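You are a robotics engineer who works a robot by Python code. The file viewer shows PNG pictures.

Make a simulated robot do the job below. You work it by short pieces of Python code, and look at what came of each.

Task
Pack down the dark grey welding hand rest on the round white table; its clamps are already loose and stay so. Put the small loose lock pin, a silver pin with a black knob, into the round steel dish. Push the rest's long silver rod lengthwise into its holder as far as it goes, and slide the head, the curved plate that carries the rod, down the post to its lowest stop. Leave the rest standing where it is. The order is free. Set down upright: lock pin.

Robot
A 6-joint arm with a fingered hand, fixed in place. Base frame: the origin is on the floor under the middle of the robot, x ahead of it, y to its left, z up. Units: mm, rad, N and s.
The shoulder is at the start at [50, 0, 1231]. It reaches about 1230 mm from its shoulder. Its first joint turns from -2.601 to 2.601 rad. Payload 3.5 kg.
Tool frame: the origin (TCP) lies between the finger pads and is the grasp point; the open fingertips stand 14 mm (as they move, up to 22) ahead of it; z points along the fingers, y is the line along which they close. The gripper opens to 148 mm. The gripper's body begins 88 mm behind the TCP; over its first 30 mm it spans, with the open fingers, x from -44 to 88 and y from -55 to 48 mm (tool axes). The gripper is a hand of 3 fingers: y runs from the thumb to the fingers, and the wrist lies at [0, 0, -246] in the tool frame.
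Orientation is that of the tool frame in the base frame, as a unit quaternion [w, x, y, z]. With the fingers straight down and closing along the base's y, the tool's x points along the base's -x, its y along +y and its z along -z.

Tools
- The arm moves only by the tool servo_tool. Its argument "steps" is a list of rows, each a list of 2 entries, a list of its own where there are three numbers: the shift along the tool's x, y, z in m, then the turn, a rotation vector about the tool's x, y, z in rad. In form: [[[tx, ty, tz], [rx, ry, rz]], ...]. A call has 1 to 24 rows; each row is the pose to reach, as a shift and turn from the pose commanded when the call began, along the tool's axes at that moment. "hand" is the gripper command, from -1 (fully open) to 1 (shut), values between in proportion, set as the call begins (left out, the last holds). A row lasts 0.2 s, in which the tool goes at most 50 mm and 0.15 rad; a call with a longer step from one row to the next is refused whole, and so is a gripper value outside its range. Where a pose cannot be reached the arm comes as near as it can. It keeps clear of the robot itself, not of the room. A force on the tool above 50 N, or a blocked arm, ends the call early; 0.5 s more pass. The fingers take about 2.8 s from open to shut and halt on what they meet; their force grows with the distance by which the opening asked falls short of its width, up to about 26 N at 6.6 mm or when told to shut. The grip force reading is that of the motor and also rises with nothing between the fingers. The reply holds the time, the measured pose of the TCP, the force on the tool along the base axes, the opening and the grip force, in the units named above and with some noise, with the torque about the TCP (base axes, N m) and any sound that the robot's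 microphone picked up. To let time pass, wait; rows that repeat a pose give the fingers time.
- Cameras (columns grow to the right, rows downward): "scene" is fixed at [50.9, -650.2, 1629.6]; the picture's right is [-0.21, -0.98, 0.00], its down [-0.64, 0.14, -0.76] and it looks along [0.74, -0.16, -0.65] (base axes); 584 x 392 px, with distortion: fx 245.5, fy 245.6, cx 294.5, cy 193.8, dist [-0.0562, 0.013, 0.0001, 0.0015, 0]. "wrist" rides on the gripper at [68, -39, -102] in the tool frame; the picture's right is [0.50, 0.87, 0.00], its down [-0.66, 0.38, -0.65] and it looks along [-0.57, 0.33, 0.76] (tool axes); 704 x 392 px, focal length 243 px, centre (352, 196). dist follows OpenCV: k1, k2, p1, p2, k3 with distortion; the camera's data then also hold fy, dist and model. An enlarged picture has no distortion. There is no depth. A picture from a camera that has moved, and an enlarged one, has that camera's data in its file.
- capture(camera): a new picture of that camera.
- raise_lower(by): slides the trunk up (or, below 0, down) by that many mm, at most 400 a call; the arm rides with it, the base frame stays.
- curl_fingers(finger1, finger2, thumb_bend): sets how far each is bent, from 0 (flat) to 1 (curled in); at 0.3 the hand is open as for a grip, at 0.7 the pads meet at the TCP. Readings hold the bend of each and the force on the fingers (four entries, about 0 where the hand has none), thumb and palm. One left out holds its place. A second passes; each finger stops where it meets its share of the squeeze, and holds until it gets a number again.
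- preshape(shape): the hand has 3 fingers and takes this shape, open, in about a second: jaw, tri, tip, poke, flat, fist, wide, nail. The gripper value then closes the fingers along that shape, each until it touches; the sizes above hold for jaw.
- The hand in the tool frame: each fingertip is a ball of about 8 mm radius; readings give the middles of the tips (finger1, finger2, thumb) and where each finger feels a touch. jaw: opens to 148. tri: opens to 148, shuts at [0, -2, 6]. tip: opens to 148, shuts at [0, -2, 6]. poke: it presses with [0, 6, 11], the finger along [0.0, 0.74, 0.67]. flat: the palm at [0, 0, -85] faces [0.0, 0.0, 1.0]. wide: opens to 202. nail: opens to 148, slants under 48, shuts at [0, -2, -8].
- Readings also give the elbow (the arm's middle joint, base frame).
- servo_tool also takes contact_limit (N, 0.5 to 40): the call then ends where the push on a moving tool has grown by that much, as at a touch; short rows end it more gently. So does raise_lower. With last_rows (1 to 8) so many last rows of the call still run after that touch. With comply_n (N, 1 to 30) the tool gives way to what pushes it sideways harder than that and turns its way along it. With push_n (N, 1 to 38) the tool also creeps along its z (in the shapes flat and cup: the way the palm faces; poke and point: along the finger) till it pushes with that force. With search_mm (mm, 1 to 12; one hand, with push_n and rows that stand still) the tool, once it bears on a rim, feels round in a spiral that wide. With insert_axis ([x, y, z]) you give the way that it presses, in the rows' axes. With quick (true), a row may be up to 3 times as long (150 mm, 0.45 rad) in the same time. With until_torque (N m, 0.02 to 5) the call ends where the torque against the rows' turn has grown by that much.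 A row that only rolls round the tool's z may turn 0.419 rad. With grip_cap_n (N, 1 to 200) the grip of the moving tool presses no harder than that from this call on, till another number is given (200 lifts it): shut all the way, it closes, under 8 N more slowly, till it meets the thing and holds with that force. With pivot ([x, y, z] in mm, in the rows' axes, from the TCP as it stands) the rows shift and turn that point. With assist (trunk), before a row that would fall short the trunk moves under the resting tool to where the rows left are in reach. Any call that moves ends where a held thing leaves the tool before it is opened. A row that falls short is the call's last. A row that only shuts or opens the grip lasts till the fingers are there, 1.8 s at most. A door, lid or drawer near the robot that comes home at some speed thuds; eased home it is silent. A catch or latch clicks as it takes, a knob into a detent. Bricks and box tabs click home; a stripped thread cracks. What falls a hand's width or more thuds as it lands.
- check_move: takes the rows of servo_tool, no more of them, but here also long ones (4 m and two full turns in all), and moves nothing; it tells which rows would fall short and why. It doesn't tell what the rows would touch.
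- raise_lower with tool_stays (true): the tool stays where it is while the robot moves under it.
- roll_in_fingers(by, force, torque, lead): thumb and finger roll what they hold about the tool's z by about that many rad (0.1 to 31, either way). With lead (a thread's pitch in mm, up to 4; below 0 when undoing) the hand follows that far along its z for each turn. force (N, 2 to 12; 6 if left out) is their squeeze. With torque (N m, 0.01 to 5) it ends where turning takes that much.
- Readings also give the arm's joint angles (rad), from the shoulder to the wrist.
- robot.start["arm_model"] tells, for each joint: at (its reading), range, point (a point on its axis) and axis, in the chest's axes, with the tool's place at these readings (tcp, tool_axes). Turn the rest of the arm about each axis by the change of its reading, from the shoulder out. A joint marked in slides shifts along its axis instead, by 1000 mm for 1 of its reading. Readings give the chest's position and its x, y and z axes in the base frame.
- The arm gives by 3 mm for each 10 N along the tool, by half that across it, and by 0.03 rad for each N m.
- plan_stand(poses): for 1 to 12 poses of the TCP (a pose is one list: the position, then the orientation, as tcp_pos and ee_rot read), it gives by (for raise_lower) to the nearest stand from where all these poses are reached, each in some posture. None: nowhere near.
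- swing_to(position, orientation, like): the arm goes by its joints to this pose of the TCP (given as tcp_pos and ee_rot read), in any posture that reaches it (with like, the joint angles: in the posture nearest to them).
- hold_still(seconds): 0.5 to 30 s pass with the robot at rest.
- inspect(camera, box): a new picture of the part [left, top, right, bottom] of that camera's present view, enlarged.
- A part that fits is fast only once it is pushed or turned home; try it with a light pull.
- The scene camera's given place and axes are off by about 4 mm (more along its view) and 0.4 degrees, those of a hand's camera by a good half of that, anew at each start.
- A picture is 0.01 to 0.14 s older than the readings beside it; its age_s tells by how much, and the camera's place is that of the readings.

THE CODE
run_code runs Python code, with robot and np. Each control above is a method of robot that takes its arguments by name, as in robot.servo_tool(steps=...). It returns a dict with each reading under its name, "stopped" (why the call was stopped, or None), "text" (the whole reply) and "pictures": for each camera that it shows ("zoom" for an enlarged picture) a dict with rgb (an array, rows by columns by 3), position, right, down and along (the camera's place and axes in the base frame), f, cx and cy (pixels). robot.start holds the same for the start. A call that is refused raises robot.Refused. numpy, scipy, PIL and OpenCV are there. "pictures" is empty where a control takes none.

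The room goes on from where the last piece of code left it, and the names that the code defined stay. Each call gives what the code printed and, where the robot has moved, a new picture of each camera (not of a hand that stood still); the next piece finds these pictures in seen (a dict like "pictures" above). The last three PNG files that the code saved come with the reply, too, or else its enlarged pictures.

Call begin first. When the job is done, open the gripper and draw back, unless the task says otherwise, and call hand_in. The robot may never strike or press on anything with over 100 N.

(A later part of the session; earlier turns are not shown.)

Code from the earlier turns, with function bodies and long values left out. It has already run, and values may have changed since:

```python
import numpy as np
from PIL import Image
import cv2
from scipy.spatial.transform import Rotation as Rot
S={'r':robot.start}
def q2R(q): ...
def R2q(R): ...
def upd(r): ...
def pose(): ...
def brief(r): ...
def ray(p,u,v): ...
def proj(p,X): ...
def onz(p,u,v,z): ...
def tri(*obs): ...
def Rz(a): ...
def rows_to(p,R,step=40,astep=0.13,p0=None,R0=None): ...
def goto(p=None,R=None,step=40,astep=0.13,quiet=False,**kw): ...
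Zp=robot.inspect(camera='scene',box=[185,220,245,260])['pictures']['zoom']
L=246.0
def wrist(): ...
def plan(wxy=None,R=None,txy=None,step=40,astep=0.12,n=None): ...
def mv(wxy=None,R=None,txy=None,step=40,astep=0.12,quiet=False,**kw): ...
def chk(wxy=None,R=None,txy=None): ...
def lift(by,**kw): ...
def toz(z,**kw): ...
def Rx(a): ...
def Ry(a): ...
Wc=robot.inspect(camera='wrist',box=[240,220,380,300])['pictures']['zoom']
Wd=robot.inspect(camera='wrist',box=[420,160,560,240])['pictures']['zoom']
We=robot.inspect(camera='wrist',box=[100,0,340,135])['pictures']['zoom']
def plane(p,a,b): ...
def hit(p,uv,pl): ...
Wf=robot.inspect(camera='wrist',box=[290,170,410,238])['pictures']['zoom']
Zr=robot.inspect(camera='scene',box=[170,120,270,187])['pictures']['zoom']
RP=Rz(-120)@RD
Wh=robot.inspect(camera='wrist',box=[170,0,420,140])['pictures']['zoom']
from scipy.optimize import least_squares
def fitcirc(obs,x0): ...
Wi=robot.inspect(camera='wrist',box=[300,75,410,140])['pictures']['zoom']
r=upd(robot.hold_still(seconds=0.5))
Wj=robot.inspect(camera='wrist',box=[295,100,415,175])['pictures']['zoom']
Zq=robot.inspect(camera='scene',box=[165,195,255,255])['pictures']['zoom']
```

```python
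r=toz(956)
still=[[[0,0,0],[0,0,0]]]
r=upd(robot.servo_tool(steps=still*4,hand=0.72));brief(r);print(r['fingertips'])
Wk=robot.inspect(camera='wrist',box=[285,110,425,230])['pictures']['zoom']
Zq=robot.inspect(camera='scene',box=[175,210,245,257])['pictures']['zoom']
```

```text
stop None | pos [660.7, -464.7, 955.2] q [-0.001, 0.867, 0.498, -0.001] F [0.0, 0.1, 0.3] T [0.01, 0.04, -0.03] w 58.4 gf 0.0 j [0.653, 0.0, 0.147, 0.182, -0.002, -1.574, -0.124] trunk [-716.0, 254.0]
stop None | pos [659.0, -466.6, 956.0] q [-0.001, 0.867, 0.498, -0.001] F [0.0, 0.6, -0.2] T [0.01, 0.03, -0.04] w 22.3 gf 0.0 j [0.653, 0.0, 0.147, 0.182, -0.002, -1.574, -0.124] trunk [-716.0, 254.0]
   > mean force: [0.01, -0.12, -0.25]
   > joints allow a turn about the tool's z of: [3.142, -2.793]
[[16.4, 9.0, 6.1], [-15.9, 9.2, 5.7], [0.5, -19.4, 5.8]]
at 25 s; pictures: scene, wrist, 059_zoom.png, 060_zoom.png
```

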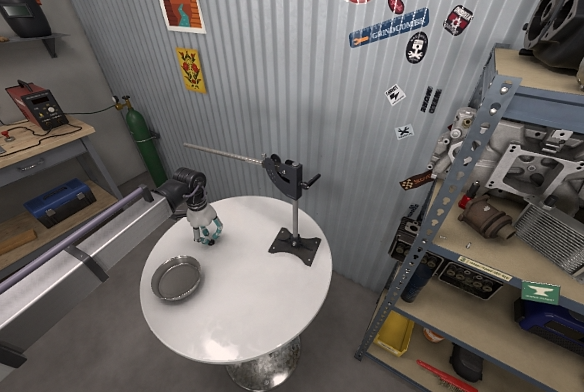

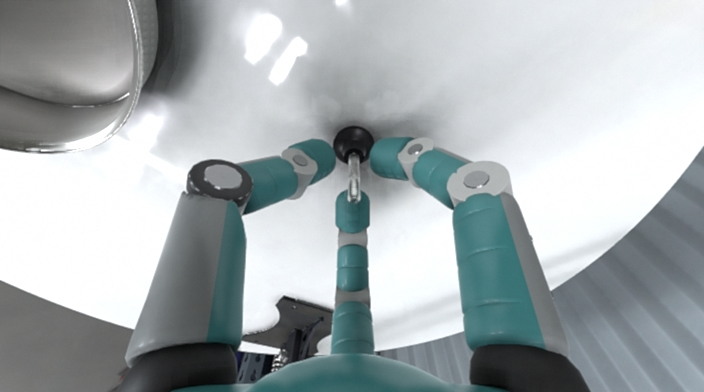

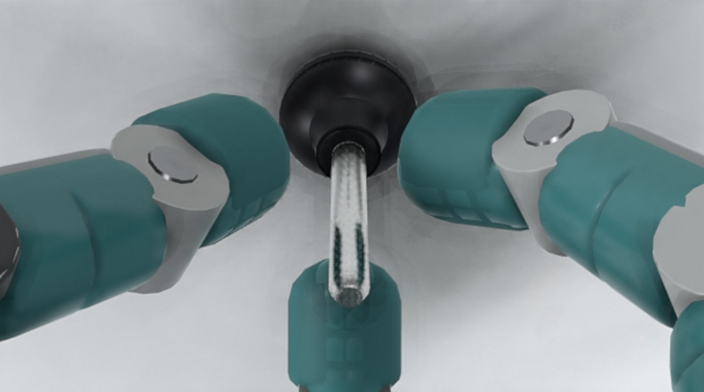

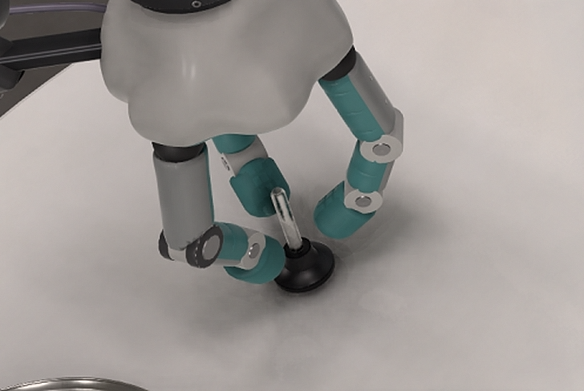

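```python
r=upd(robot.servo_tool(steps=still*8,hand=1,grip_cap_n=6));print(r['text'])
Wk=robot.inspect(camera='wrist',box=[285,110,425,230])['pictures']['zoom']
Zq=robot.inspect(camera='scene',box=[175,210,245,257])['pictures']['zoom']
```

```text
time_s: 27.7
tcp_pos: [659.0, -466.6, 956.0]
ee_rot: [-0.001, 0.867, 0.498, -0.001]
ft_force: [-0.3, 0.2, 0.4]
mean force: [0.02, -0.01, 0.12]
wrist_torque: [-0.01, 0.0, -0.01]
grip_width: 4.2
gripper_force: 6.0
shape: tip
bend: [0.7, 0.7, 0.68]
finger forces: [5.4, 5.3, 0.0, 0.1, 4.9, 0.0]
fingertips: [[8.7, 3.8, 5.4], [-7.4, 4.3, 6.4], [-0.3, -9.4, 4.5]]
touch: [[2.8, 1.0, 5.1], [-1.4, 0.7, 5.8], [-0.4, -3.6, 4.7]]
joint angles: [0.653, 0.0, 0.147, 0.182, -0.002, -1.574, -0.124]
elbow: [581.9, -406.8, 1204.2]
joints allow a turn about the tool's z of: [3.142, -2.793]
trunk travel left (down, up): [-716.0, 254.0]
chest position: [0.1, -0.3, 1202.3]
chest axes: [[1.0, 0.0, 0.0], [0.0, 1.0, 0.0], [0.0, 0.0, 1.0]]
at 28 s; pictures: scene, wrist, 063_zoom.png, 064_zoom.png
```

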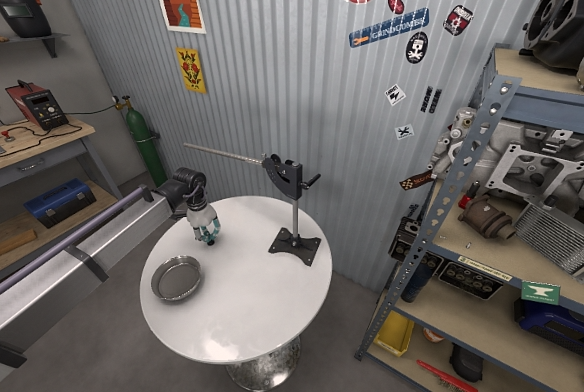

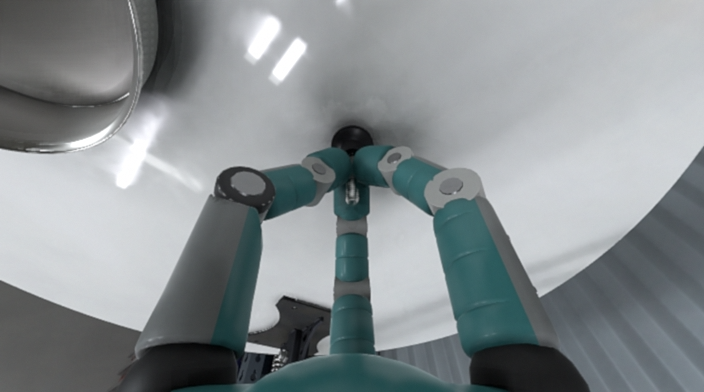

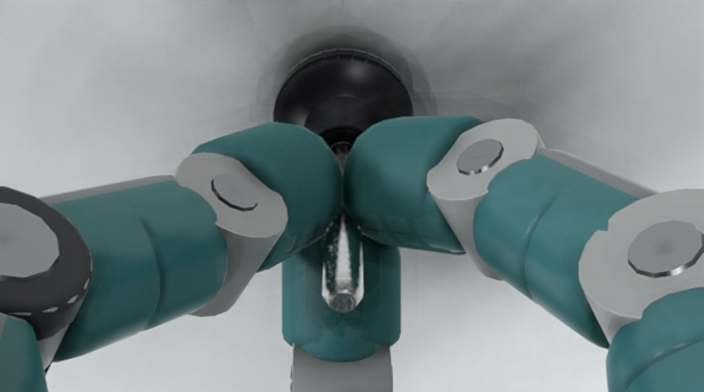

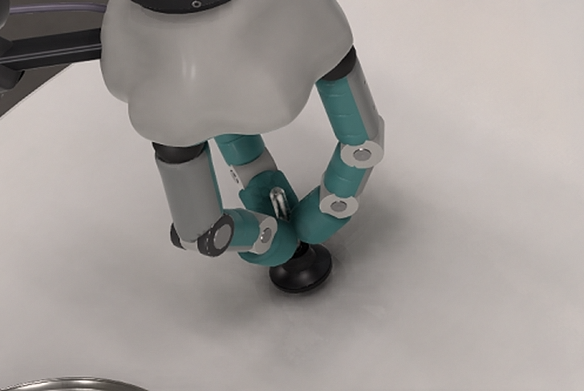

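```python
r=lift(15); print(r['finger forces'])
r=lift(65); print(r['finger forces'])
Wk=robot.inspect(camera='wrist',box=[285,110,425,230])['pictures']['zoom']
Zq=robot.inspect(camera='scene',box=[165,195,235,242])['pictures']['zoom']
```

```text
stop None | pos [659.8, -465.9, 970.6] q [-0.001, 0.867, 0.498, -0.001] F [-0.5, 0.1, 0.8] T [-0.02, -0.01, 0.01] w 4.2 gf 6.3 j [0.651, 0.0, 0.147, 0.182, -0.002, -1.574, -0.122] trunk [-731.0, 239.0]
   > touch: [[3.0, 1.4, 5.4], [-1.0, 1.2, 6.0], [0.6, -3.4, 4.7]]
[5.4, 5.4, 0.0, 0.0, 4.9, 0.1]
stop None | pos [659.3, -465.4, 1035.4] q [-0.002, 0.867, 0.498, -0.002] F [0.1, 0.7, -0.8] T [-0.03, -0.02, 0.0] w 4.1 gf 6.2 j [0.653, 0.0, 0.145, 0.182, -0.002, -1.574, -0.122] trunk [-796.0, 174.0]
   > touch: [[2.1, 0.6, 6.6], [-2.2, 1.1, 6.2], [0.0, -2.4, 5.6]]
[5.2, 5.0, 0.0, 0.0, 5.0, 0.1]
at 30 s; pictures: scene, wrist, 068_zoom.png, 069_zoom.png
```

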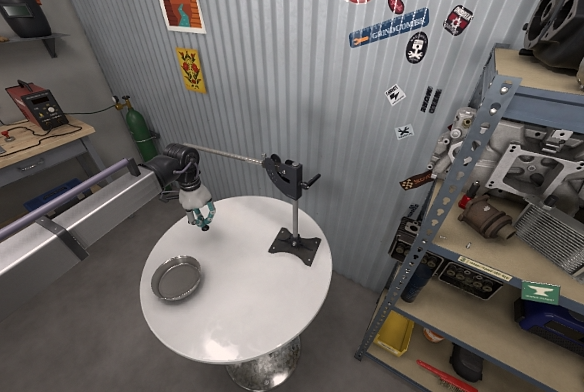

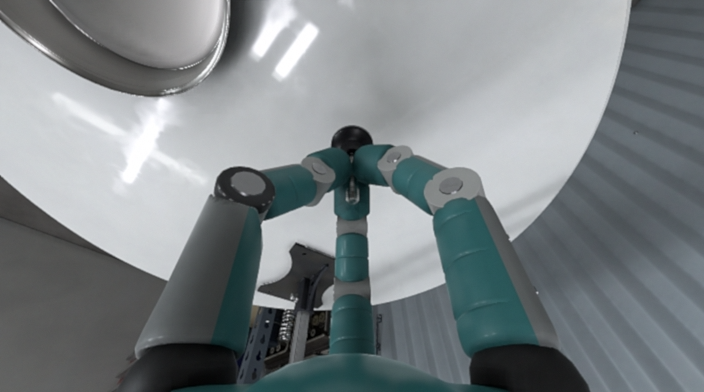

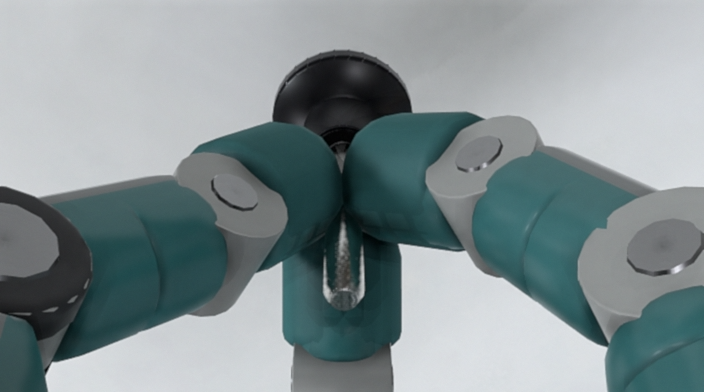

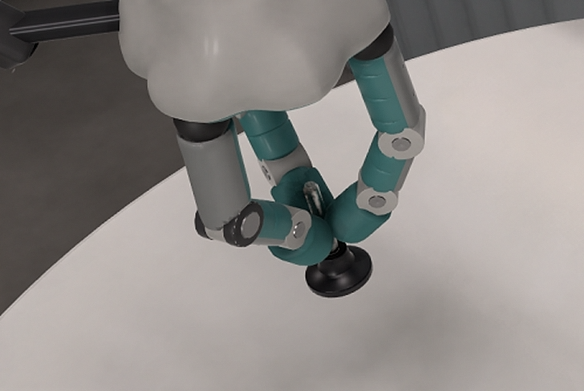

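```python
r=mv([516,-375],RP,step=20)
r=toz(985)
Wk=robot.inspect(camera='wrist',box=[200,40,500,230])['pictures']['zoom']
Zq=robot.inspect(camera='scene',box=[125,230,225,305])['pictures']['zoom']
```

```text
stop None | pos [515.3, -375.8, 1034.7] q [0.0, 0.865, 0.501, -0.001] F [0.4, -0.4, -0.2] T [0.04, -0.02, 0.03] w 4.1 gf 6.1 j [0.679, 0.0, 0.063, 0.096, -0.002, -1.574, -0.159] trunk [-796.0, 174.0]
   > touch: [[3.7, 1.1, 6.3], [-1.7, 0.6, 5.5], [-0.2, -2.2, 4.7]]
   > joints allow a turn about the tool's z of: [3.142, -2.793]
stop None | pos [513.9, -376.2, 985.2] q [0.001, 0.865, 0.501, 0.002] F [-0.4, -0.2, -0.3] T [0.03, 0.02, 0.0] w 4.1 gf 5.8 j [0.681, 0.0, 0.061, 0.096, 0.002, -1.567, -0.161] trunk [-747.0, 223.0]
   > touch: [[2.8, 0.8, 6.6], [-2.0, 0.7, 5.9], [0.0, -3.0, 4.2]]
at 33 s; pictures: scene, wrist, 073_zoom.png, 074_zoom.png
```

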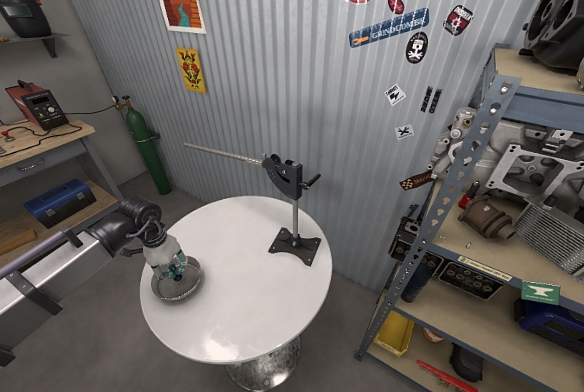

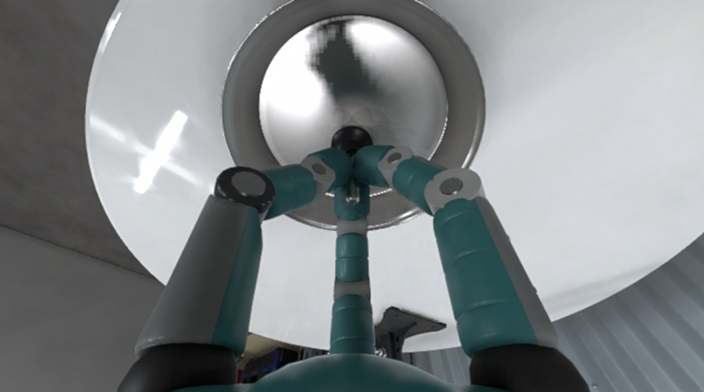

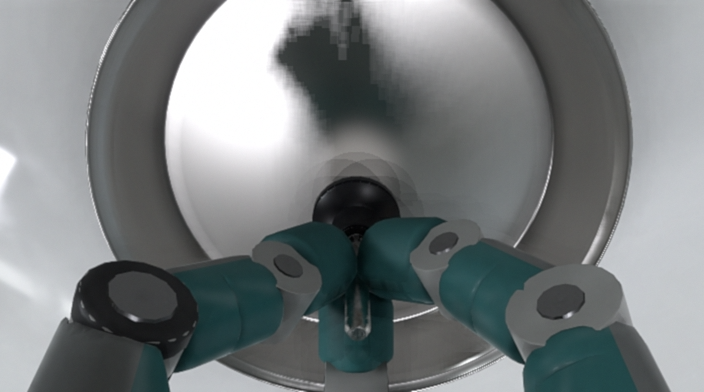

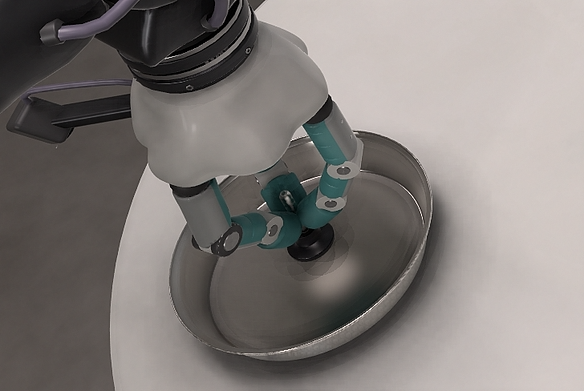

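```python
def fmean(s=0.6):
    r=upd(robot.hold_still(seconds=s)); return np.array(r['mean force'])
F0=fmean();print(F0)
r=lift(-10,contact_limit=2)
for i in range(12):
    F=fmean()-F0; print(i,F,S['r']['tcp_pos'],S['r']['chest position'][2],S['r']['finger forces'])
    if F[2]>0.8 or r['stopped']: break
    r=upd(robot.raise_lower(by=-2,contact_limit=2))
    if r['stopped']: print(r['stopped'])
Wk=robot.inspect(camera='wrist',box=[285,110,425,230])['pictures']['zoom']
Zq=robot.inspect(camera='scene',box=[145,255,215,302])['pictures']['zoom']
```

```text
[ 0.42 -0.1  -0.07]
stop None | pos [515.8, -376.7, 975.6] q [0.001, 0.865, 0.501, 0.002] F [-0.3, -0.7, -0.5] T [-0.02, 0.01, 0.02] w 4.1 gf 6.3 j [0.681, 0.0, 0.061, 0.096, 0.002, -1.567, -0.161] trunk [-737.0, 233.0]
   > touch: [[2.9, 1.1, 5.8], [-1.2, 0.9, 6.2], [0.7, -3.5, 4.9]]
0 [-0.22 -0.15 -0.18] [515.8, -376.7, 975.8] 1222.6 [5.0, 4.9, 0.0, 0.0, 4.8, 0.0]
1 [-0.35 -0.2   0.08] [514.6, -376.2, 973.4] 1218.7 [5.0, 5.0, 0.1, 0.0, 4.8, 0.1]
2 [-0.41 -0.07  0.1 ] [515.2, -376.2, 972.3] 1217.1 [5.0, 5.0, 0.1, 0.1, 4.8, 0.1]
3 [-0.71 -0.09  0.07] [515.7, -376.1, 970.2] 1215.8 [5.5, 5.4, 0.0, 0.1, 4.7, 0.0]
the force on the tool changed by as much as was asked; the commanded pose is now the measured one
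4 [-0.64 -0.07  1.27] [515.1, -376.3, 968.5] 1215.8 [5.7, 5.3, 0.1, 0.1, 5.2, 0.1]
at 41 s; pictures: scene, wrist, 087_zoom.png, 088_zoom.png
```

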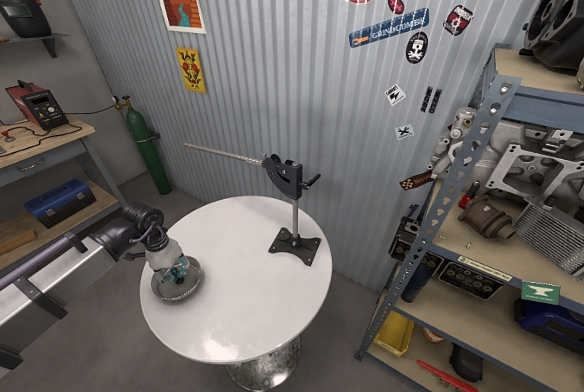

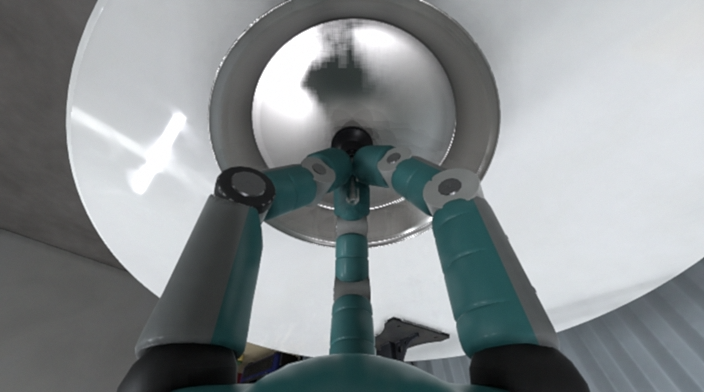

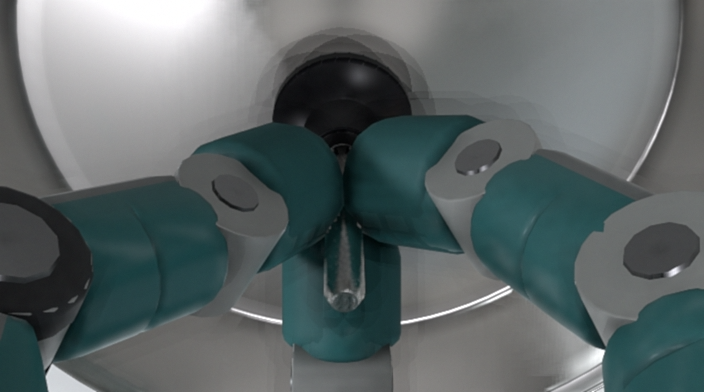

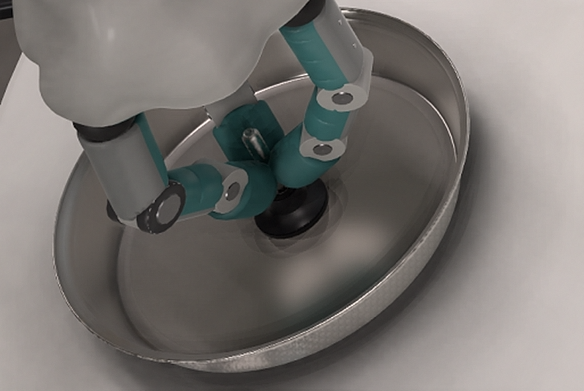

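```python
r=upd(robot.servo_tool(steps=still*4,hand=0.75));brief(r)
r=upd(robot.servo_tool(steps=still*4,hand=0.4));brief(r)
r=lift(80)
Wk=robot.inspect(camera='wrist',box=[240,20,460,170])['pictures']['zoom']
Zq=robot.inspect(camera='scene',box=[135,245,225,305])['pictures']['zoom']
```

```text
stop None | pos [515.2, -376.3, 968.5] q [0.001, 0.865, 0.501, 0.002] F [0.4, -0.1, 0.2] T [-0.04, -0.03, 0.01] w 18.0 gf 0.1 j [0.681, 0.0, 0.061, 0.096, 0.002, -1.567, -0.161] trunk [-729.0, 241.0]
   > mean force: [0.21, 0.07, 0.45]
   > joints allow a turn about the tool's z of: [3.142, -2.793]
stop None | pos [515.2, -376.3, 968.5] q [0.001, 0.865, 0.501, 0.002] F [0.7, -0.4, -0.5] T [-0.01, 0.02, -0.02] w 43.2 gf 0.0 j [0.681, 0.0, 0.061, 0.096, 0.002, -1.567, -0.161] trunk [-729.0, 241.0]
   > mean force: [0.06, 0.02, -0.13]
   > joints allow a turn about the tool's z of: [3.142, -2.793]
stop None | pos [515.4, -377.1, 1048.9] q [0.001, 0.865, 0.501, 0.002] F [-0.5, -0.6, 1.1] T [-0.03, -0.01, -0.05] w 43.2 gf 0.1 j [0.681, 0.0, 0.061, 0.096, 0.002, -1.567, -0.161] trunk [-809.0, 161.0]
at 46 s; pictures: scene, wrist, 093_zoom.png, 094_zoom.png
```

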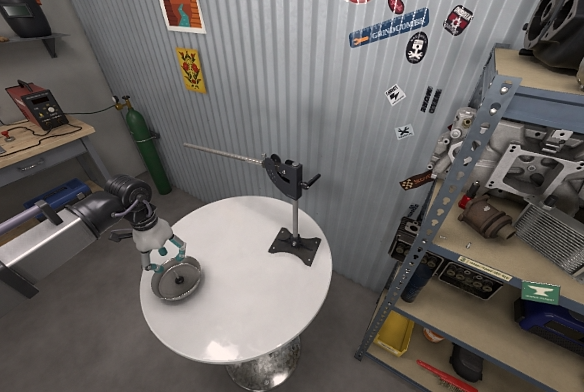

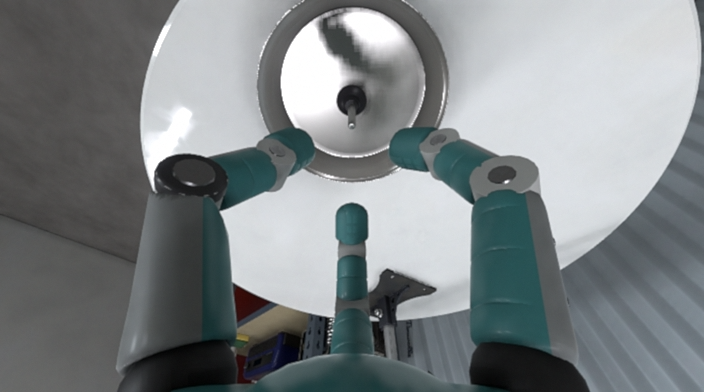

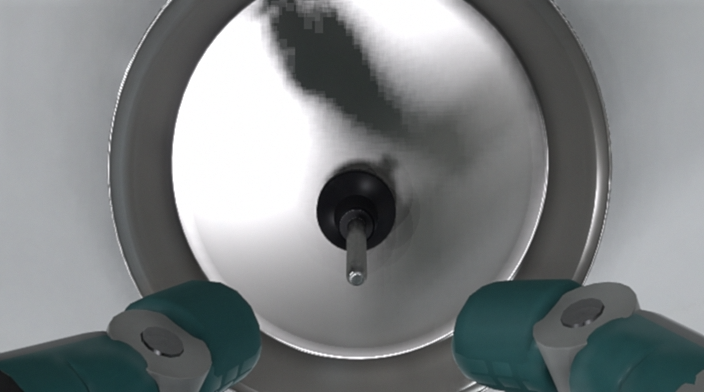

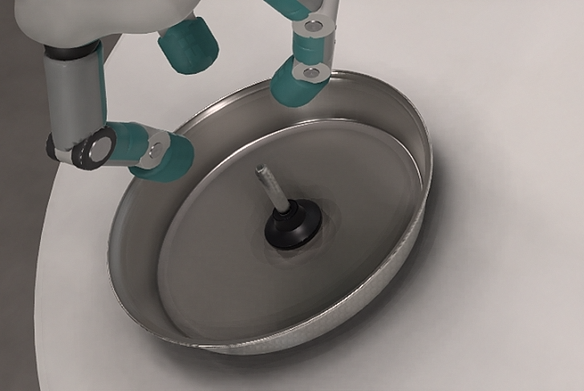

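```python
r=upd(robot.raise_lower(by=155));brief(r)
r=upd(robot.preshape(shape='jaw'))
E0=np.array([1004,-390,1139.]);M0=np.array([672,-686,1223.])
A=(E0-M0)/np.linalg.norm(E0-M0)
def frame(A):
    U=np.array([A[0],A[1],0]);U/=np.linalg.norm(U);N=np.cross(U,[0,0,1]);D=np.cross(A,N)
    return U,N,D
U,N,D=frame(A);print(A,U,N,D)
def Rrod(th):
    t=np.radians(th);z=np.cos(t)*D+np.sin(t)*N
    return np.column_stack([A,np.cross(z,A),z])
G=M0+230*A;print(G)
RR=Rrod(35)
print(RR,np.linalg.det(RR))
mv([640,-300],RP,quiet=True)
chk(txy=G-130*N,R=RR)
r=mv(txy=G-130*N,R=RR)
ZH0=robot.inspect(camera='scene',box=[240,135,330,215])['pictures']['zoom']
ZB0=robot.inspect(camera='scene',box=[255,210,340,275])['pictures']['zoom']
```

```text
stop None | pos [516.5, -377.0, 1204.4] q [0.001, 0.865, 0.501, 0.002] F [-0.7, -0.1, 0.0] T [0.0, 0.01, 0.01] w 43.2 gf 0.1 j [0.681, 0.0, 0.061, 0.096, 0.002, -1.567, -0.161] trunk [-964.0, 6.0]
[ 0.733  0.654 -0.186] [0.746 0.665 0.   ] [ 0.665 -0.746  0.   ] [-0.139 -0.123 -0.983]
[ 840.694 -535.598 1180.318]
[[ 0.733  0.625  0.268]
 [ 0.654 -0.541 -0.529]
 [-0.186  0.564 -0.805]] 0.9999999999999999
every row is in reach
fingertips at the last pose, as now bent (base frame): [[834.0, -418.0, 1256.0], [730.0, -510.0, 1282.0], [705.0, -398.0, 1200.0]]
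stop None | pos [754.5, -439.0, 1251.1] q [0.31, 0.878, 0.365, 0.022] F [0.3, 0.1, 0.5] T [0.01, -0.03, -0.05] w 147.5 gf 0.0 j [0.45, 0.0, 0.119, 0.152, -0.421, -1.084, 0.438] trunk [-964.0, 6.0]
   > joints allow a turn about the tool's z of: [2.443, -3.316]
at 52 s; pictures: scene, wrist, 101_zoom.png, 102_zoom.png
```

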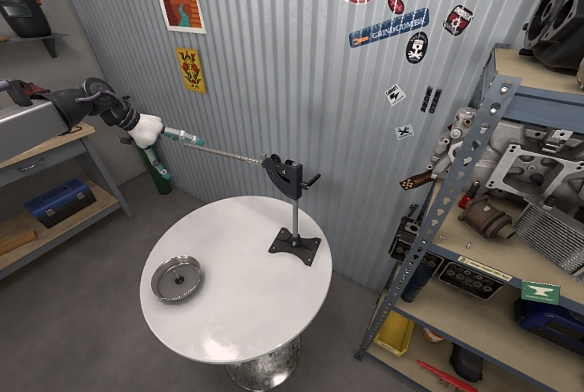

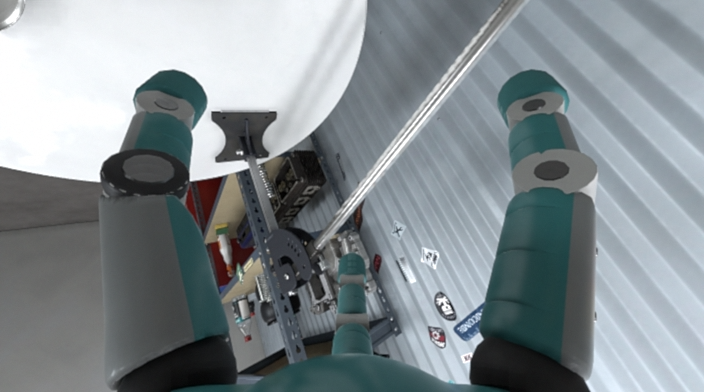

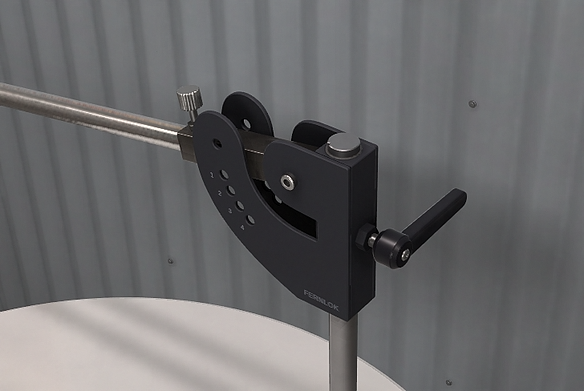

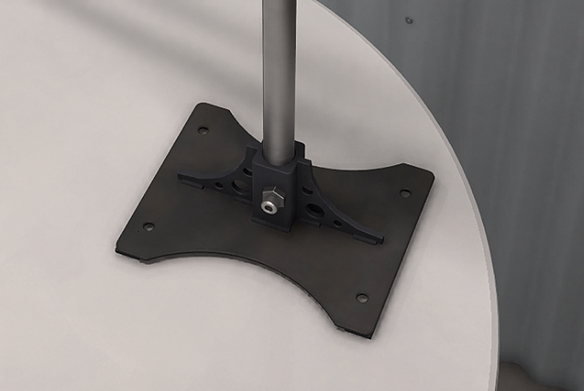

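```python
from PIL import ImageDraw
def overlay(p,pts,name,scale=2):
    im=Image.fromarray(p['rgb']).resize((p['rgb'].shape[1]*scale,p['rgb'].shape[0]*scale),Image.LANCZOS);d=ImageDraw.Draw(im)
    for X in pts:
        if (np.array(X)-p['position'])@p['along']<5: continue
        u,v=(proj(p,X)+0.5)*scale
        d.ellipse([u-2,v-2,u+2,v+2],fill=(255,0,0))
    im.save(name)
W5=robot.capture(camera='wrist')['pictures']['wrist']
pts=[M0+s*A for s in range(0,451,25)]
overlay(W5,pts,'a.png')
r=mv(txy=G-40*N,R=RR,step=20)
W6=robot.capture(camera='wrist')['pictures']['wrist']
overlay(W6,pts,'b.png')
```

```text
stop None | pos [814.5, -505.3, 1251.3] q [0.311, 0.877, 0.365, 0.021] F [-0.7, -0.7, -1.0] T [0.01, 0.02, -0.01] w 147.5 gf 0.0 j [0.494, 0.0, 0.162, 0.194, -0.398, -1.066, 0.393] trunk [-964.0, 6.0]
   > joints allow a turn about the tool's z of: [2.618, -3.316]
at 54 s; pictures: scene, wrist, a.png, b.png
```

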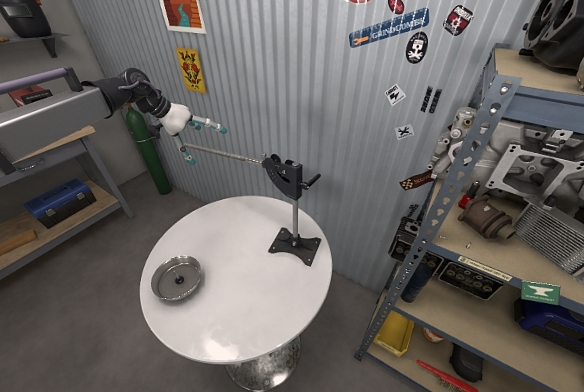

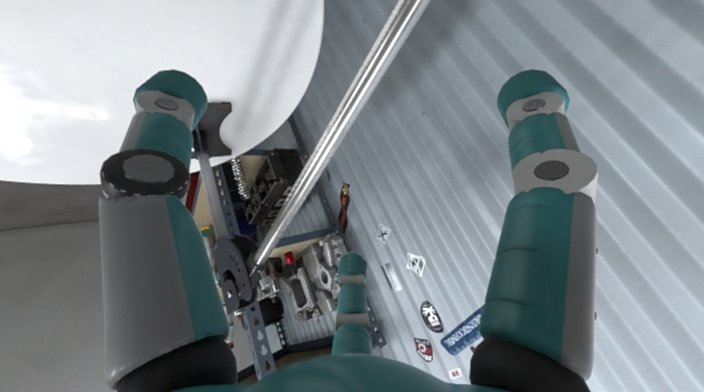

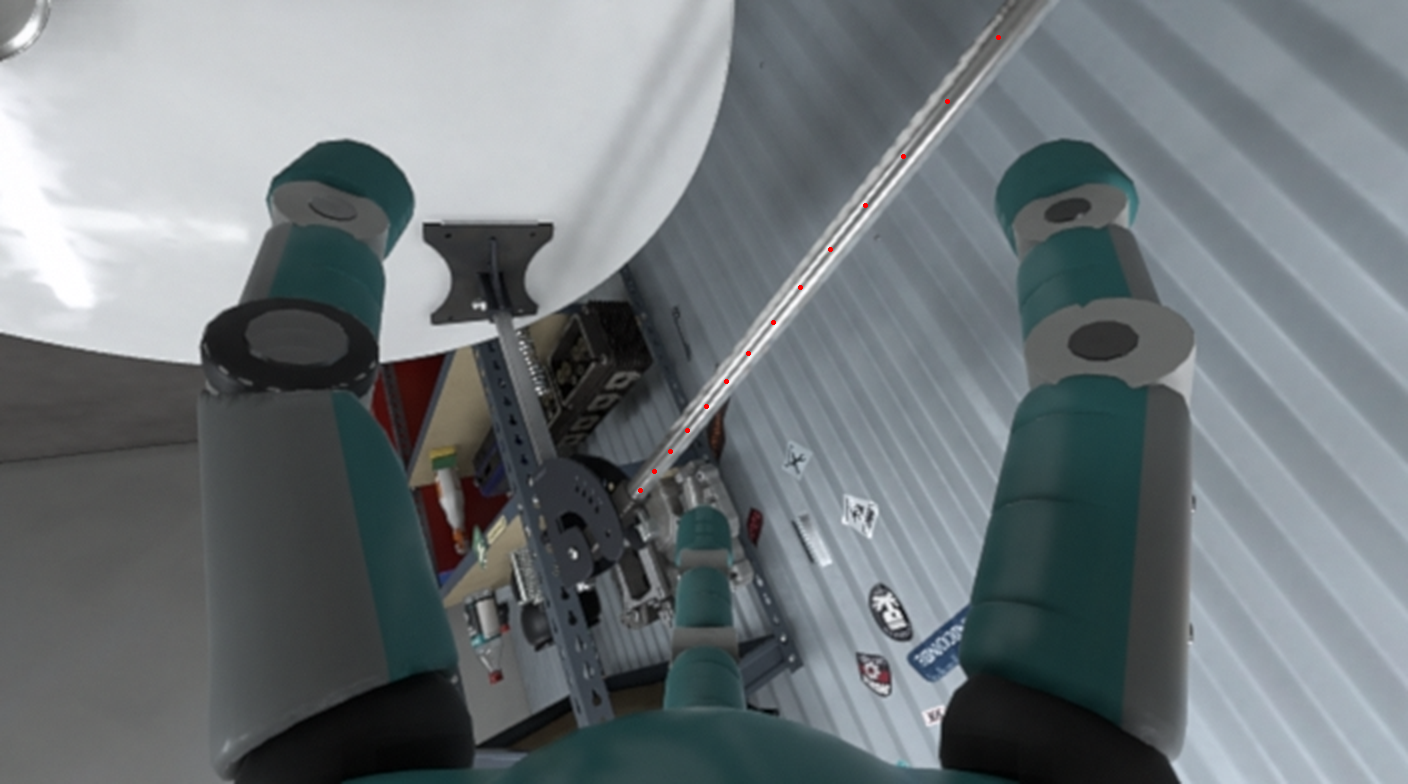

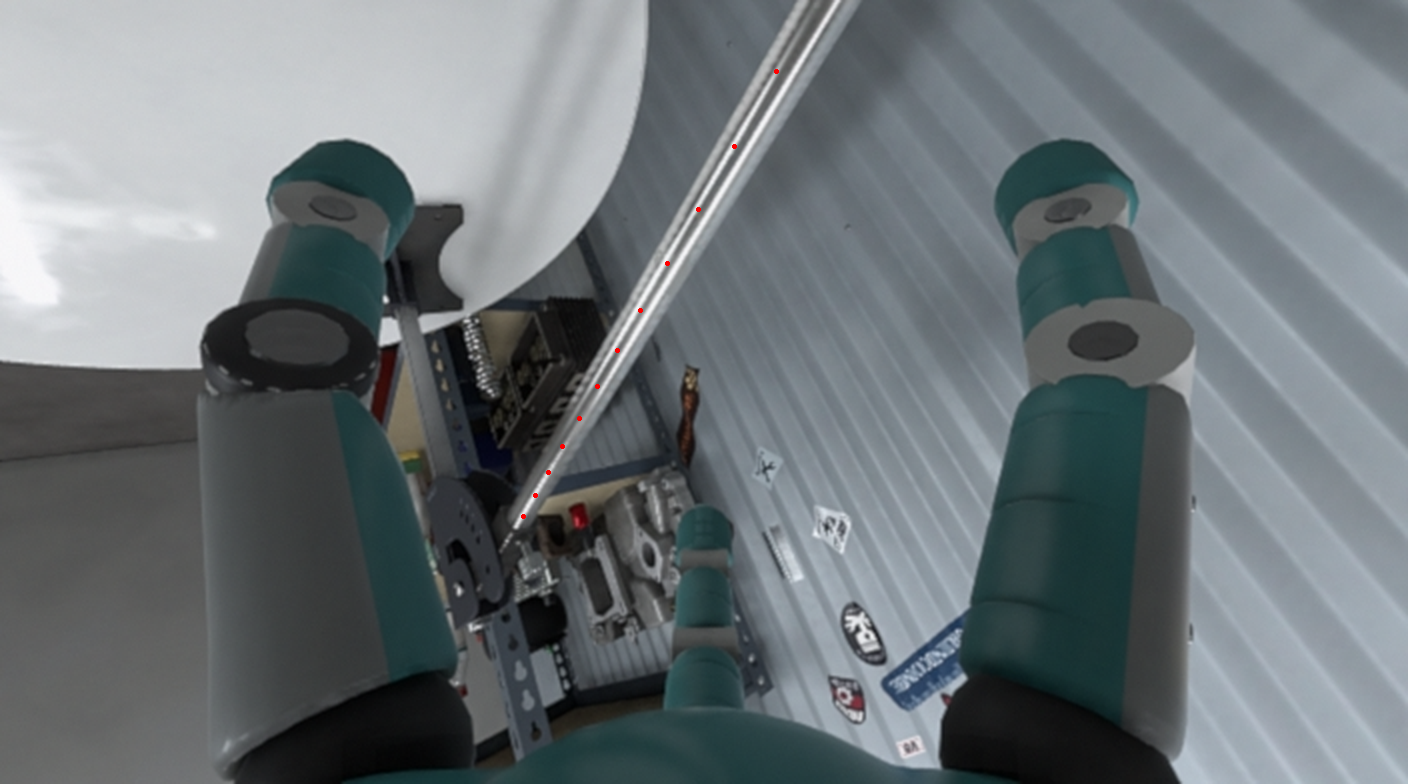

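```python
h=lambda u,v:(u/2-0.5,v/2-0.5)
obs=[(W5,*h(1030,0)),(W5,*h(710,400)),(W6,*h(827.5,0)),(W6,*h(593,400)),(Wf,340,192),(Wf,2,260),(Wd,480,128),(Wd,2,307),(Wc,700,80),(Wc,380,193)]
def fitline(obs):
    def f(x):
        P=M0+x[0]*N+x[1]*D;Q=E0+x[2]*N+x[3]*D;a=(Q-P)/np.linalg.norm(Q-P);res=[]
        for p,u,v in obs:
            o,d=ray(p,u,v);n=np.cross(a,d);res.append((P-o)@n/np.linalg.norm(n))
        return res
    s=least_squares(f,np.zeros(4));x=s.x
    return M0+x[0]*N+x[1]*D,E0+x[2]*N+x[3]*D,x,np.array(s.fun)
print(fitline(obs))
obs2=obs+[(Zr,90,146),(Zr,530,250)]
print(fitline(obs2))
```

```text
(array([ 674.12 , -689.222, 1220.025]), array([1006.409, -392.552, 1139.527]), array([ 3.816,  3.028,  3.508, -0.537]), array([-0.837, -0.794,  0.468,  0.301,  0.402, -0.079, -0.779,  0.761,  0.906, -0.304]))
(array([ 674.785, -690.074, 1219.651]), array([1004.947, -390.7  , 1140.277]), array([ 4.894,  3.408,  1.152, -1.299]), array([-0.495, -0.84 ,  1.03 ,  0.209,  0.427, -0.054, -0.755,  0.779,  0.925, -0.285, -0.673, -0.209]))
at 54 s; pictures: none, as the robot has not moved
```

```python
M1=np.array([674.3,-689.4,1220.]);E1=np.array([1006,-392.2,1139.7])
A=(E1-M1)/np.linalg.norm(E1-M1);U,N,D=frame(A);print(A)
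G=M1+230*A;RR=Rrod(35)
T=G+5.5*RR[:,1]-5*RR[:,2];print(G,T)
r=mv(txy=T,R=RR,step=15)
r=toz(T[2]+30,contact_limit=4)
W7=robot.capture(camera='wrist')['pictures']['wrist']
r=toz(T[2],contact_limit=4)
r=upd(robot.servo_tool(steps=still*6,hand=0.4));brief(r);print(r['fingertips'])
W8=robot.capture(camera='wrist')['pictures']['wrist']
pts=[M1+s*A for s in range(0,451,10)]
overlay(W7,pts,'a.png');overlay(W8,pts,'b.png')
Zq=robot.inspect(camera='scene',box=[165,100,255,180])['pictures']['zoom']
overlay(Zq,pts[::3],'c.png',1)
```

```text
[ 0.733  0.657 -0.177]
[ 842.881 -538.353 1179.189] [ 844.931 -538.714 1186.324]
stop None | pos [845.3, -539.0, 1251.5] q [0.308, 0.879, 0.364, 0.028] F [0.6, 0.3, 0.7] T [-0.01, 0.01, -0.02] w 147.5 gf 0.1 j [0.515, 0.0, 0.183, 0.213, -0.377, -1.051, 0.372] trunk [-964.0, 6.0]
   > joints allow a turn about the tool's z of: [2.618, -3.316]
stop None | pos [845.5, -540.4, 1216.5] q [0.312, 0.878, 0.363, 0.031] F [-0.3, -0.1, 0.4] T [0.02, -0.01, -0.01] w 147.5 gf 0.0 j [0.515, 0.0, 0.182, 0.213, -0.377, -1.045, 0.375] trunk [-929.0, 41.0]
stop None | pos [846.0, -540.7, 1186.2] q [0.312, 0.878, 0.363, 0.031] F [-0.6, -0.7, 0.2] T [0.02, -0.01, -0.01] w 147.5 gf 0.1 j [0.515, 0.0, 0.182, 0.213, -0.377, -1.045, 0.375] trunk [-899.0, 71.0]
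stop None | pos [845.8, -540.6, 1186.5] q [0.312, 0.878, 0.363, 0.031] F [-0.3, 0.4, 0.6] T [0.0, 0.0, -0.02] w 44.9 gf 0.1 j [0.515, 0.0, 0.182, 0.213, -0.377, -1.045, 0.375] trunk [-899.0, 71.0]
   > mean force: [-0.02, -0.18, -0.07]
   > joints allow a turn about the tool's z of: [2.618, -3.316]
[[26.0, 14.3, 5.2], [-25.6, 14.9, 5.7], [0.2, -29.8, 5.9]]
at 63 s; pictures: scene, wrist, a.png, b.png, c.png
```

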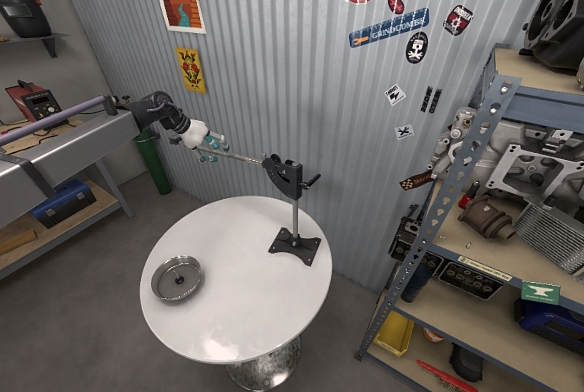

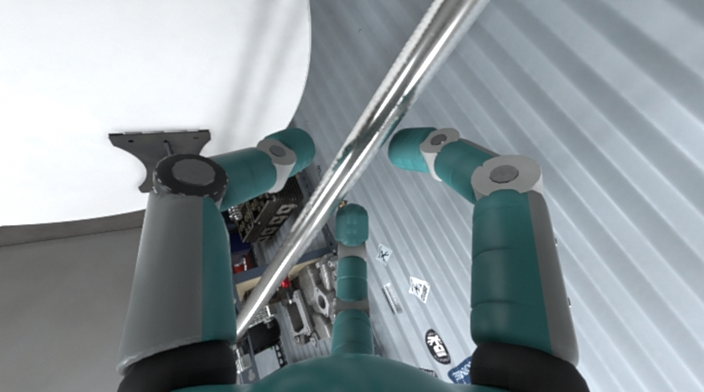

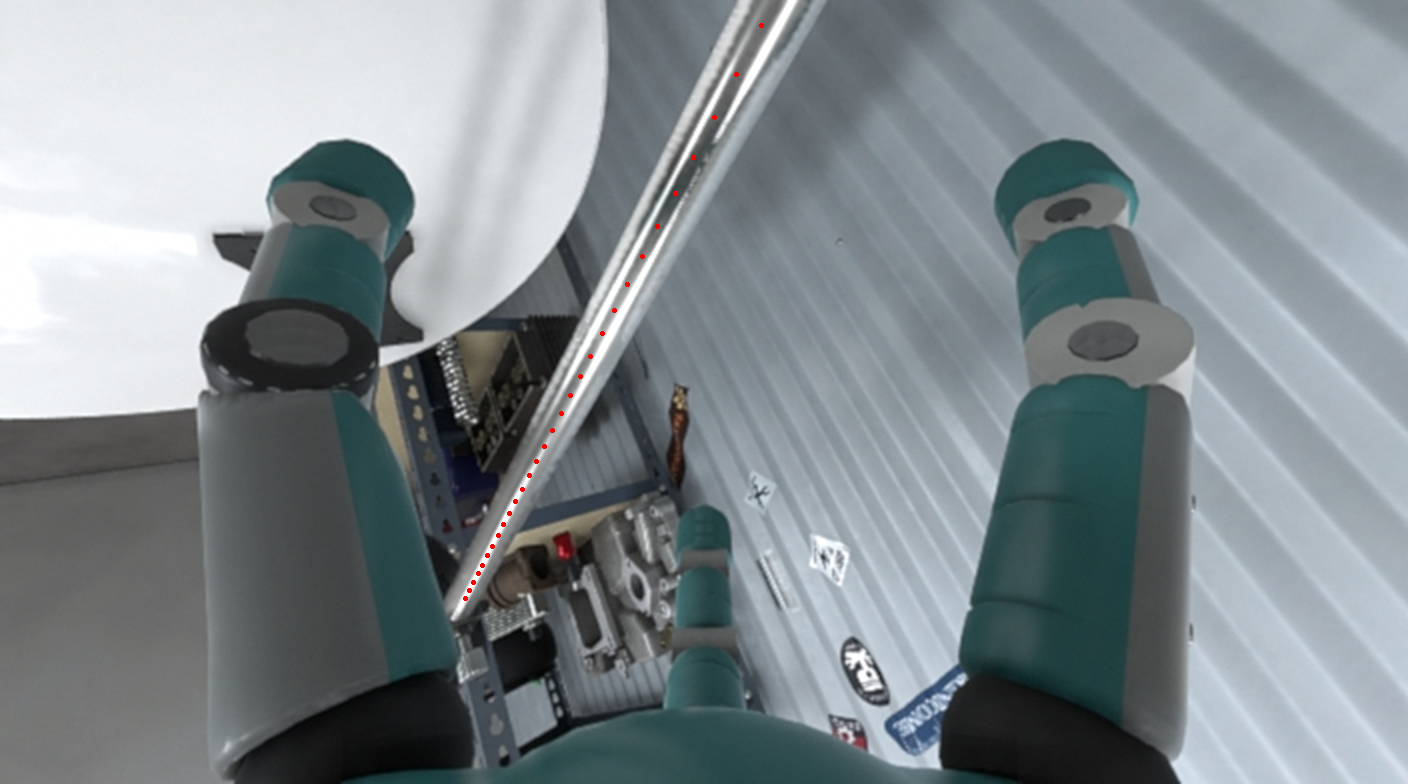

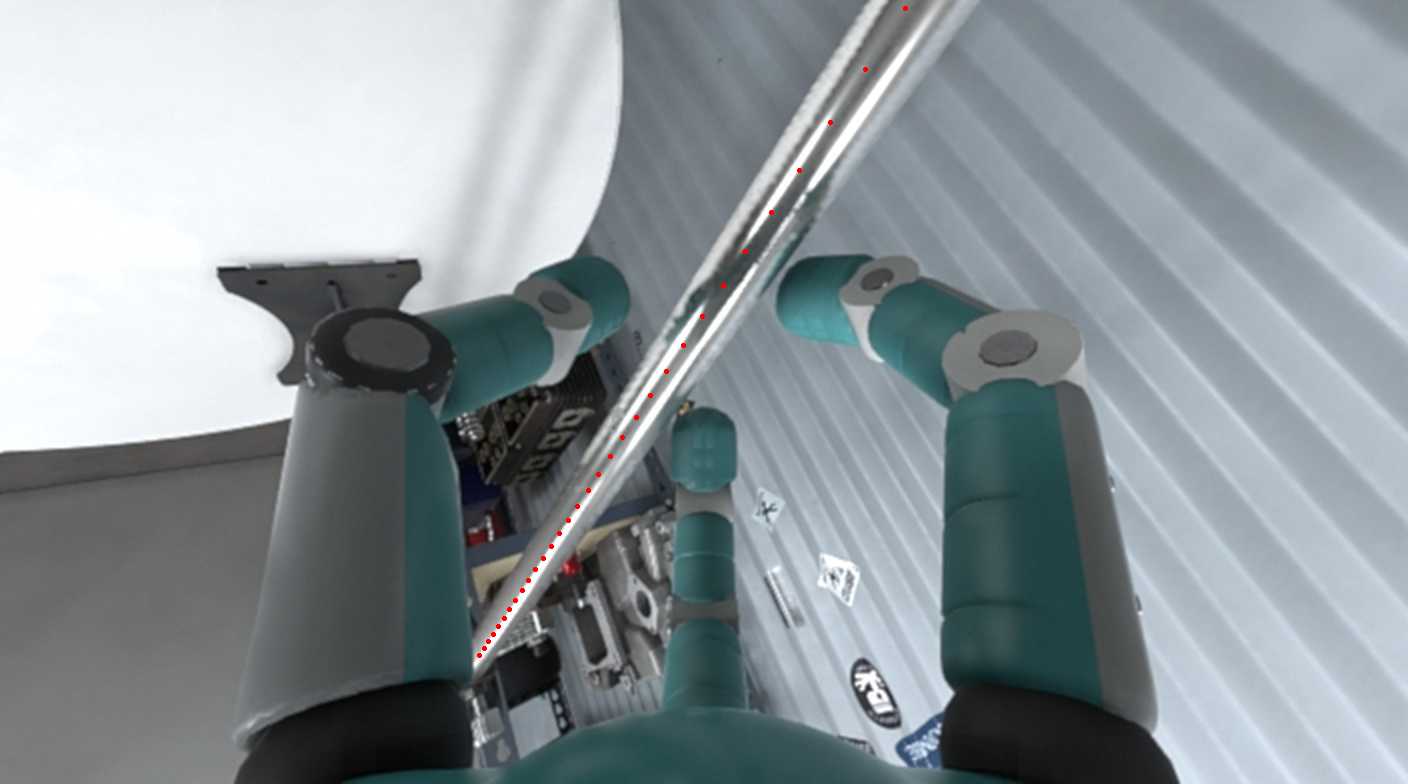

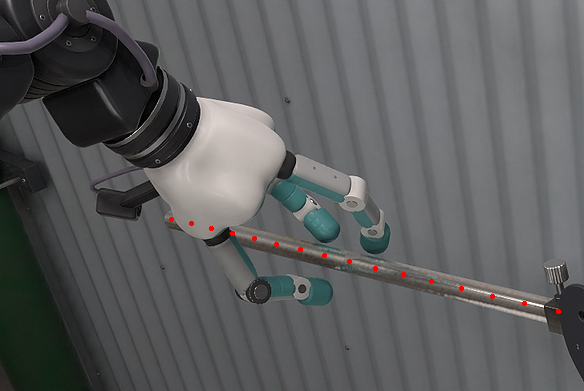

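```python
obs3=obs2+[(W7,*h(781,0)),(W7,*h(570,400)),(W8,*h(924,0)),(W8,*h(584,500))]
P,Q,x,res=fitline(obs3);print(P,Q,res)
p,R=pose();a=(Q-P)/np.linalg.norm(Q-P);Gc=P+a*((p-P)@a)
print('rod in tool',R.T@(Gc-p),R.T@a)
F0=fmean(1.0);print(F0)
r=upd(robot.servo_tool(steps=still*8,hand=1,grip_cap_n=6));print(r['text'])
```

```text
[ 674.988 -690.259 1219.579] [1006.529 -392.721 1139.376] [-0.89  -1.017  0.227 -0.185  0.482 -0.02  -0.705  0.808  0.939 -0.309 -1.438 -0.341  0.634  0.067  1.525  0.285]
rod in tool [-0.048 -6.648  4.704] [ 1.    -0.005  0.003]
[ 0.3  -0.02 -0.03]
time_s: 67.3
tcp_pos: [846.2, -540.9, 1185.9]
ee_rot: [0.311, 0.878, 0.364, 0.031]
ft_force: [1.8, -1.4, 0.6]
mean force: [0.75, -0.03, -0.05]
wrist_torque: [0.01, 0.0, -0.02]
grip_width: 15.8
gripper_force: 6.6
shape: jaw
bend: [0.7, 0.69, 0.64]
finger forces: [5.6, 2.6, 0.0, 0.0, 7.6, 0.0]
fingertips: [[5.0, 5.7, 6.1], [-10.6, 7.3, 4.0], [-0.1, -19.8, 5.7]]
touch: [[5.1, 0.6, 5.1], [-8.8, 1.2, 3.5], [-0.6, -15.2, 5.0]]
joint angles: [0.515, 0.0, 0.182, 0.213, -0.377, -1.045, 0.375]
elbow: [687.7, -362.6, 1387.2]
joints allow a turn about the tool's z of: [2.618, -3.316]
trunk travel left (down, up): [-899.0, 71.0]
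chest position: [0.1, -0.3, 1384.7]
chest axes: [[1.0, 0.0001, -0.0004], [-0.0001, 1.0, 0.0002], [0.0004, -0.0002, 1.0]]
at 67 s; pictures: scene, wrist
```

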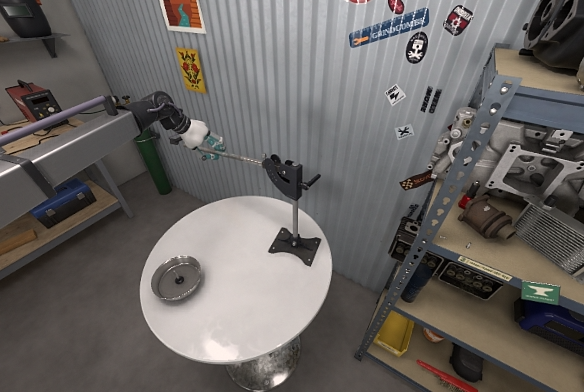

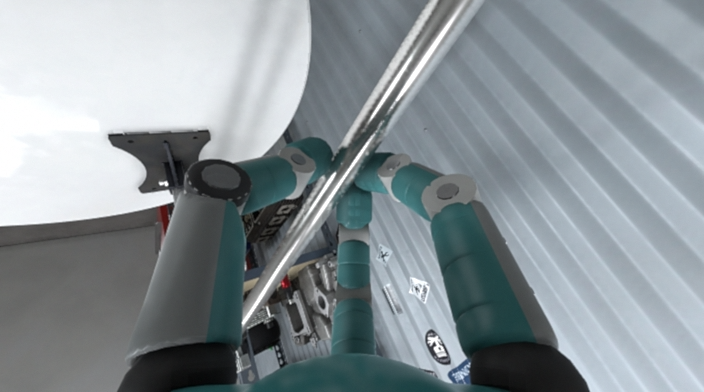

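```python
from scipy.optimize import brentq
A=a.copy();U,N,D=frame(A)
def rodrows(s_tot,ds=2.5,c=np.array([0,-6.6,4.7])):
    p0,R0=pose();w0=p0-L*R0[:,2];C=p0+R0@c
    n=int(np.ceil(abs(s_tot)/ds));rows=[]
    for i in range(1,n+1):
        s=s_tot*i/n
        def pz(phi):
            Ri=Rot.from_rotvec(A*phi).as_matrix()@R0;pi=C-s*A-Ri@c;return pi,Ri
        phi=brentq(lambda f:(pz(f)[0]-L*pz(f)[1][:,2])[2]-w0[2],-0.3,0.3)
        pi,Ri=pz(phi)
        rows.append([list(map(float,R0.T@(pi-p0)/1000)),list(map(float,R0.T@A*phi))])
    return rows
def status():
    r=upd(robot.hold_still(seconds=0.8));F=np.array(r['mean force'])-F0;p,R=pose()
    print('s=%.1f'%((PG-p)@A),'offN %.1f offD %.1f'%((p-PG)@N,(p-PG)@D),'F along/N/D',np.array([F@A,F@N,F@D]),'T',r['wrist_torque'],'w',r['grip_width'],r['finger forces'],r.get('touch'))
def watch():
    z1=robot.inspect(camera='scene',box=[170,120,270,187])['pictures']['zoom']
    z2=robot.inspect(camera='scene',box=[240,135,330,215])['pictures']['zoom']
    z3=robot.inspect(camera='scene',box=[255,210,340,275])['pictures']['zoom']
    def sh(a,b,box):
        x0,y0,x1,y1=box
        g=lambda i:cv2.cvtColor(np.ascontiguousarray(i['rgb']),cv2.COLOR_RGB2GRAY).astype(np.float32)
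        m=cv2.matchTemplate(g(b),g(a)[y0:y1,x0:x1],cv2.TM_CCOEFF_NORMED);_,mx,_,l=cv2.minMaxLoc(m);return (l[0]-x0,l[1]-y0,round(mx,2))
    print('base L',sh(ZB0,z3,(105,210,175,275)),'base R',sh(ZB0,z3,(320,280,395,350)),'head',sh(ZH0,z2,(270,120,385,260)),'knurl',sh(ZH0,z2,(172,82,206,115)))
    return z1,z2,z3
r=upd(robot.servo_tool(steps=still*3,hand=1,grip_cap_n=14))
PG=pose()[0].copy();status()
rows=rodrows(10);print(robot.check_move(steps=rows)['text'])
r=upd(robot.servo_tool(steps=rows,contact_limit=10));brief(r);status()
z=watch()
```

```text
s=0.1 offN 0.1 offD -0.1 F along/N/D [ 0.246  1.301 -0.308] T [0.0, -0.02, 0.0] w 15.3 [12.4, 8.5, 0.0, 0.0, 17.0, 0.1] [[3.1, 2.0, 4.6], [-7.0, 1.1, 3.1], [-0.6, -15.9, 4.5]]
every row is in reach
fingertips at the last pose, as now bent (base frame): [[845.0, -549.0, 1186.0], [835.0, -556.0, 1190.0], [827.0, -539.0, 1172.0]]
stop None | pos [838.6, -546.0, 1187.2] q [0.315, 0.877, 0.362, 0.034] F [0.0, 1.3, -0.6] T [0.0, 0.02, -0.01] w 15.0 gf 13.4 j [0.525, 0.0, 0.18, 0.209, -0.374, -1.03, 0.367] trunk [-899.0, 71.0]
   > touch: [[2.8, 0.4, 4.8], [-7.8, 0.5, 4.0], [-0.2, -16.2, 4.8]]
   > joints allow a turn about the tool's z of: [2.618, -3.316]
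s=9.1 offN -1.4 offD 0.5 F along/N/D [ 1.412 -0.897  1.483] T [0.04, 0.0, -0.02] w 15.1 [12.8, 10.0, 0.0, 0.0, 14.7, 0.0] [[1.2, 1.3, 4.0], [-5.0, 3.2, 3.6], [-0.1, -16.0, 5.2]]
base L (0, 1, 1.0) base R (0, 0, 1.0) head (0, 3, 0.93) knurl (-1, 3, 0.94)
at 71 s; pictures: scene, wrist, 124_zoom.png, 125_zoom.png, 126_zoom.png
```

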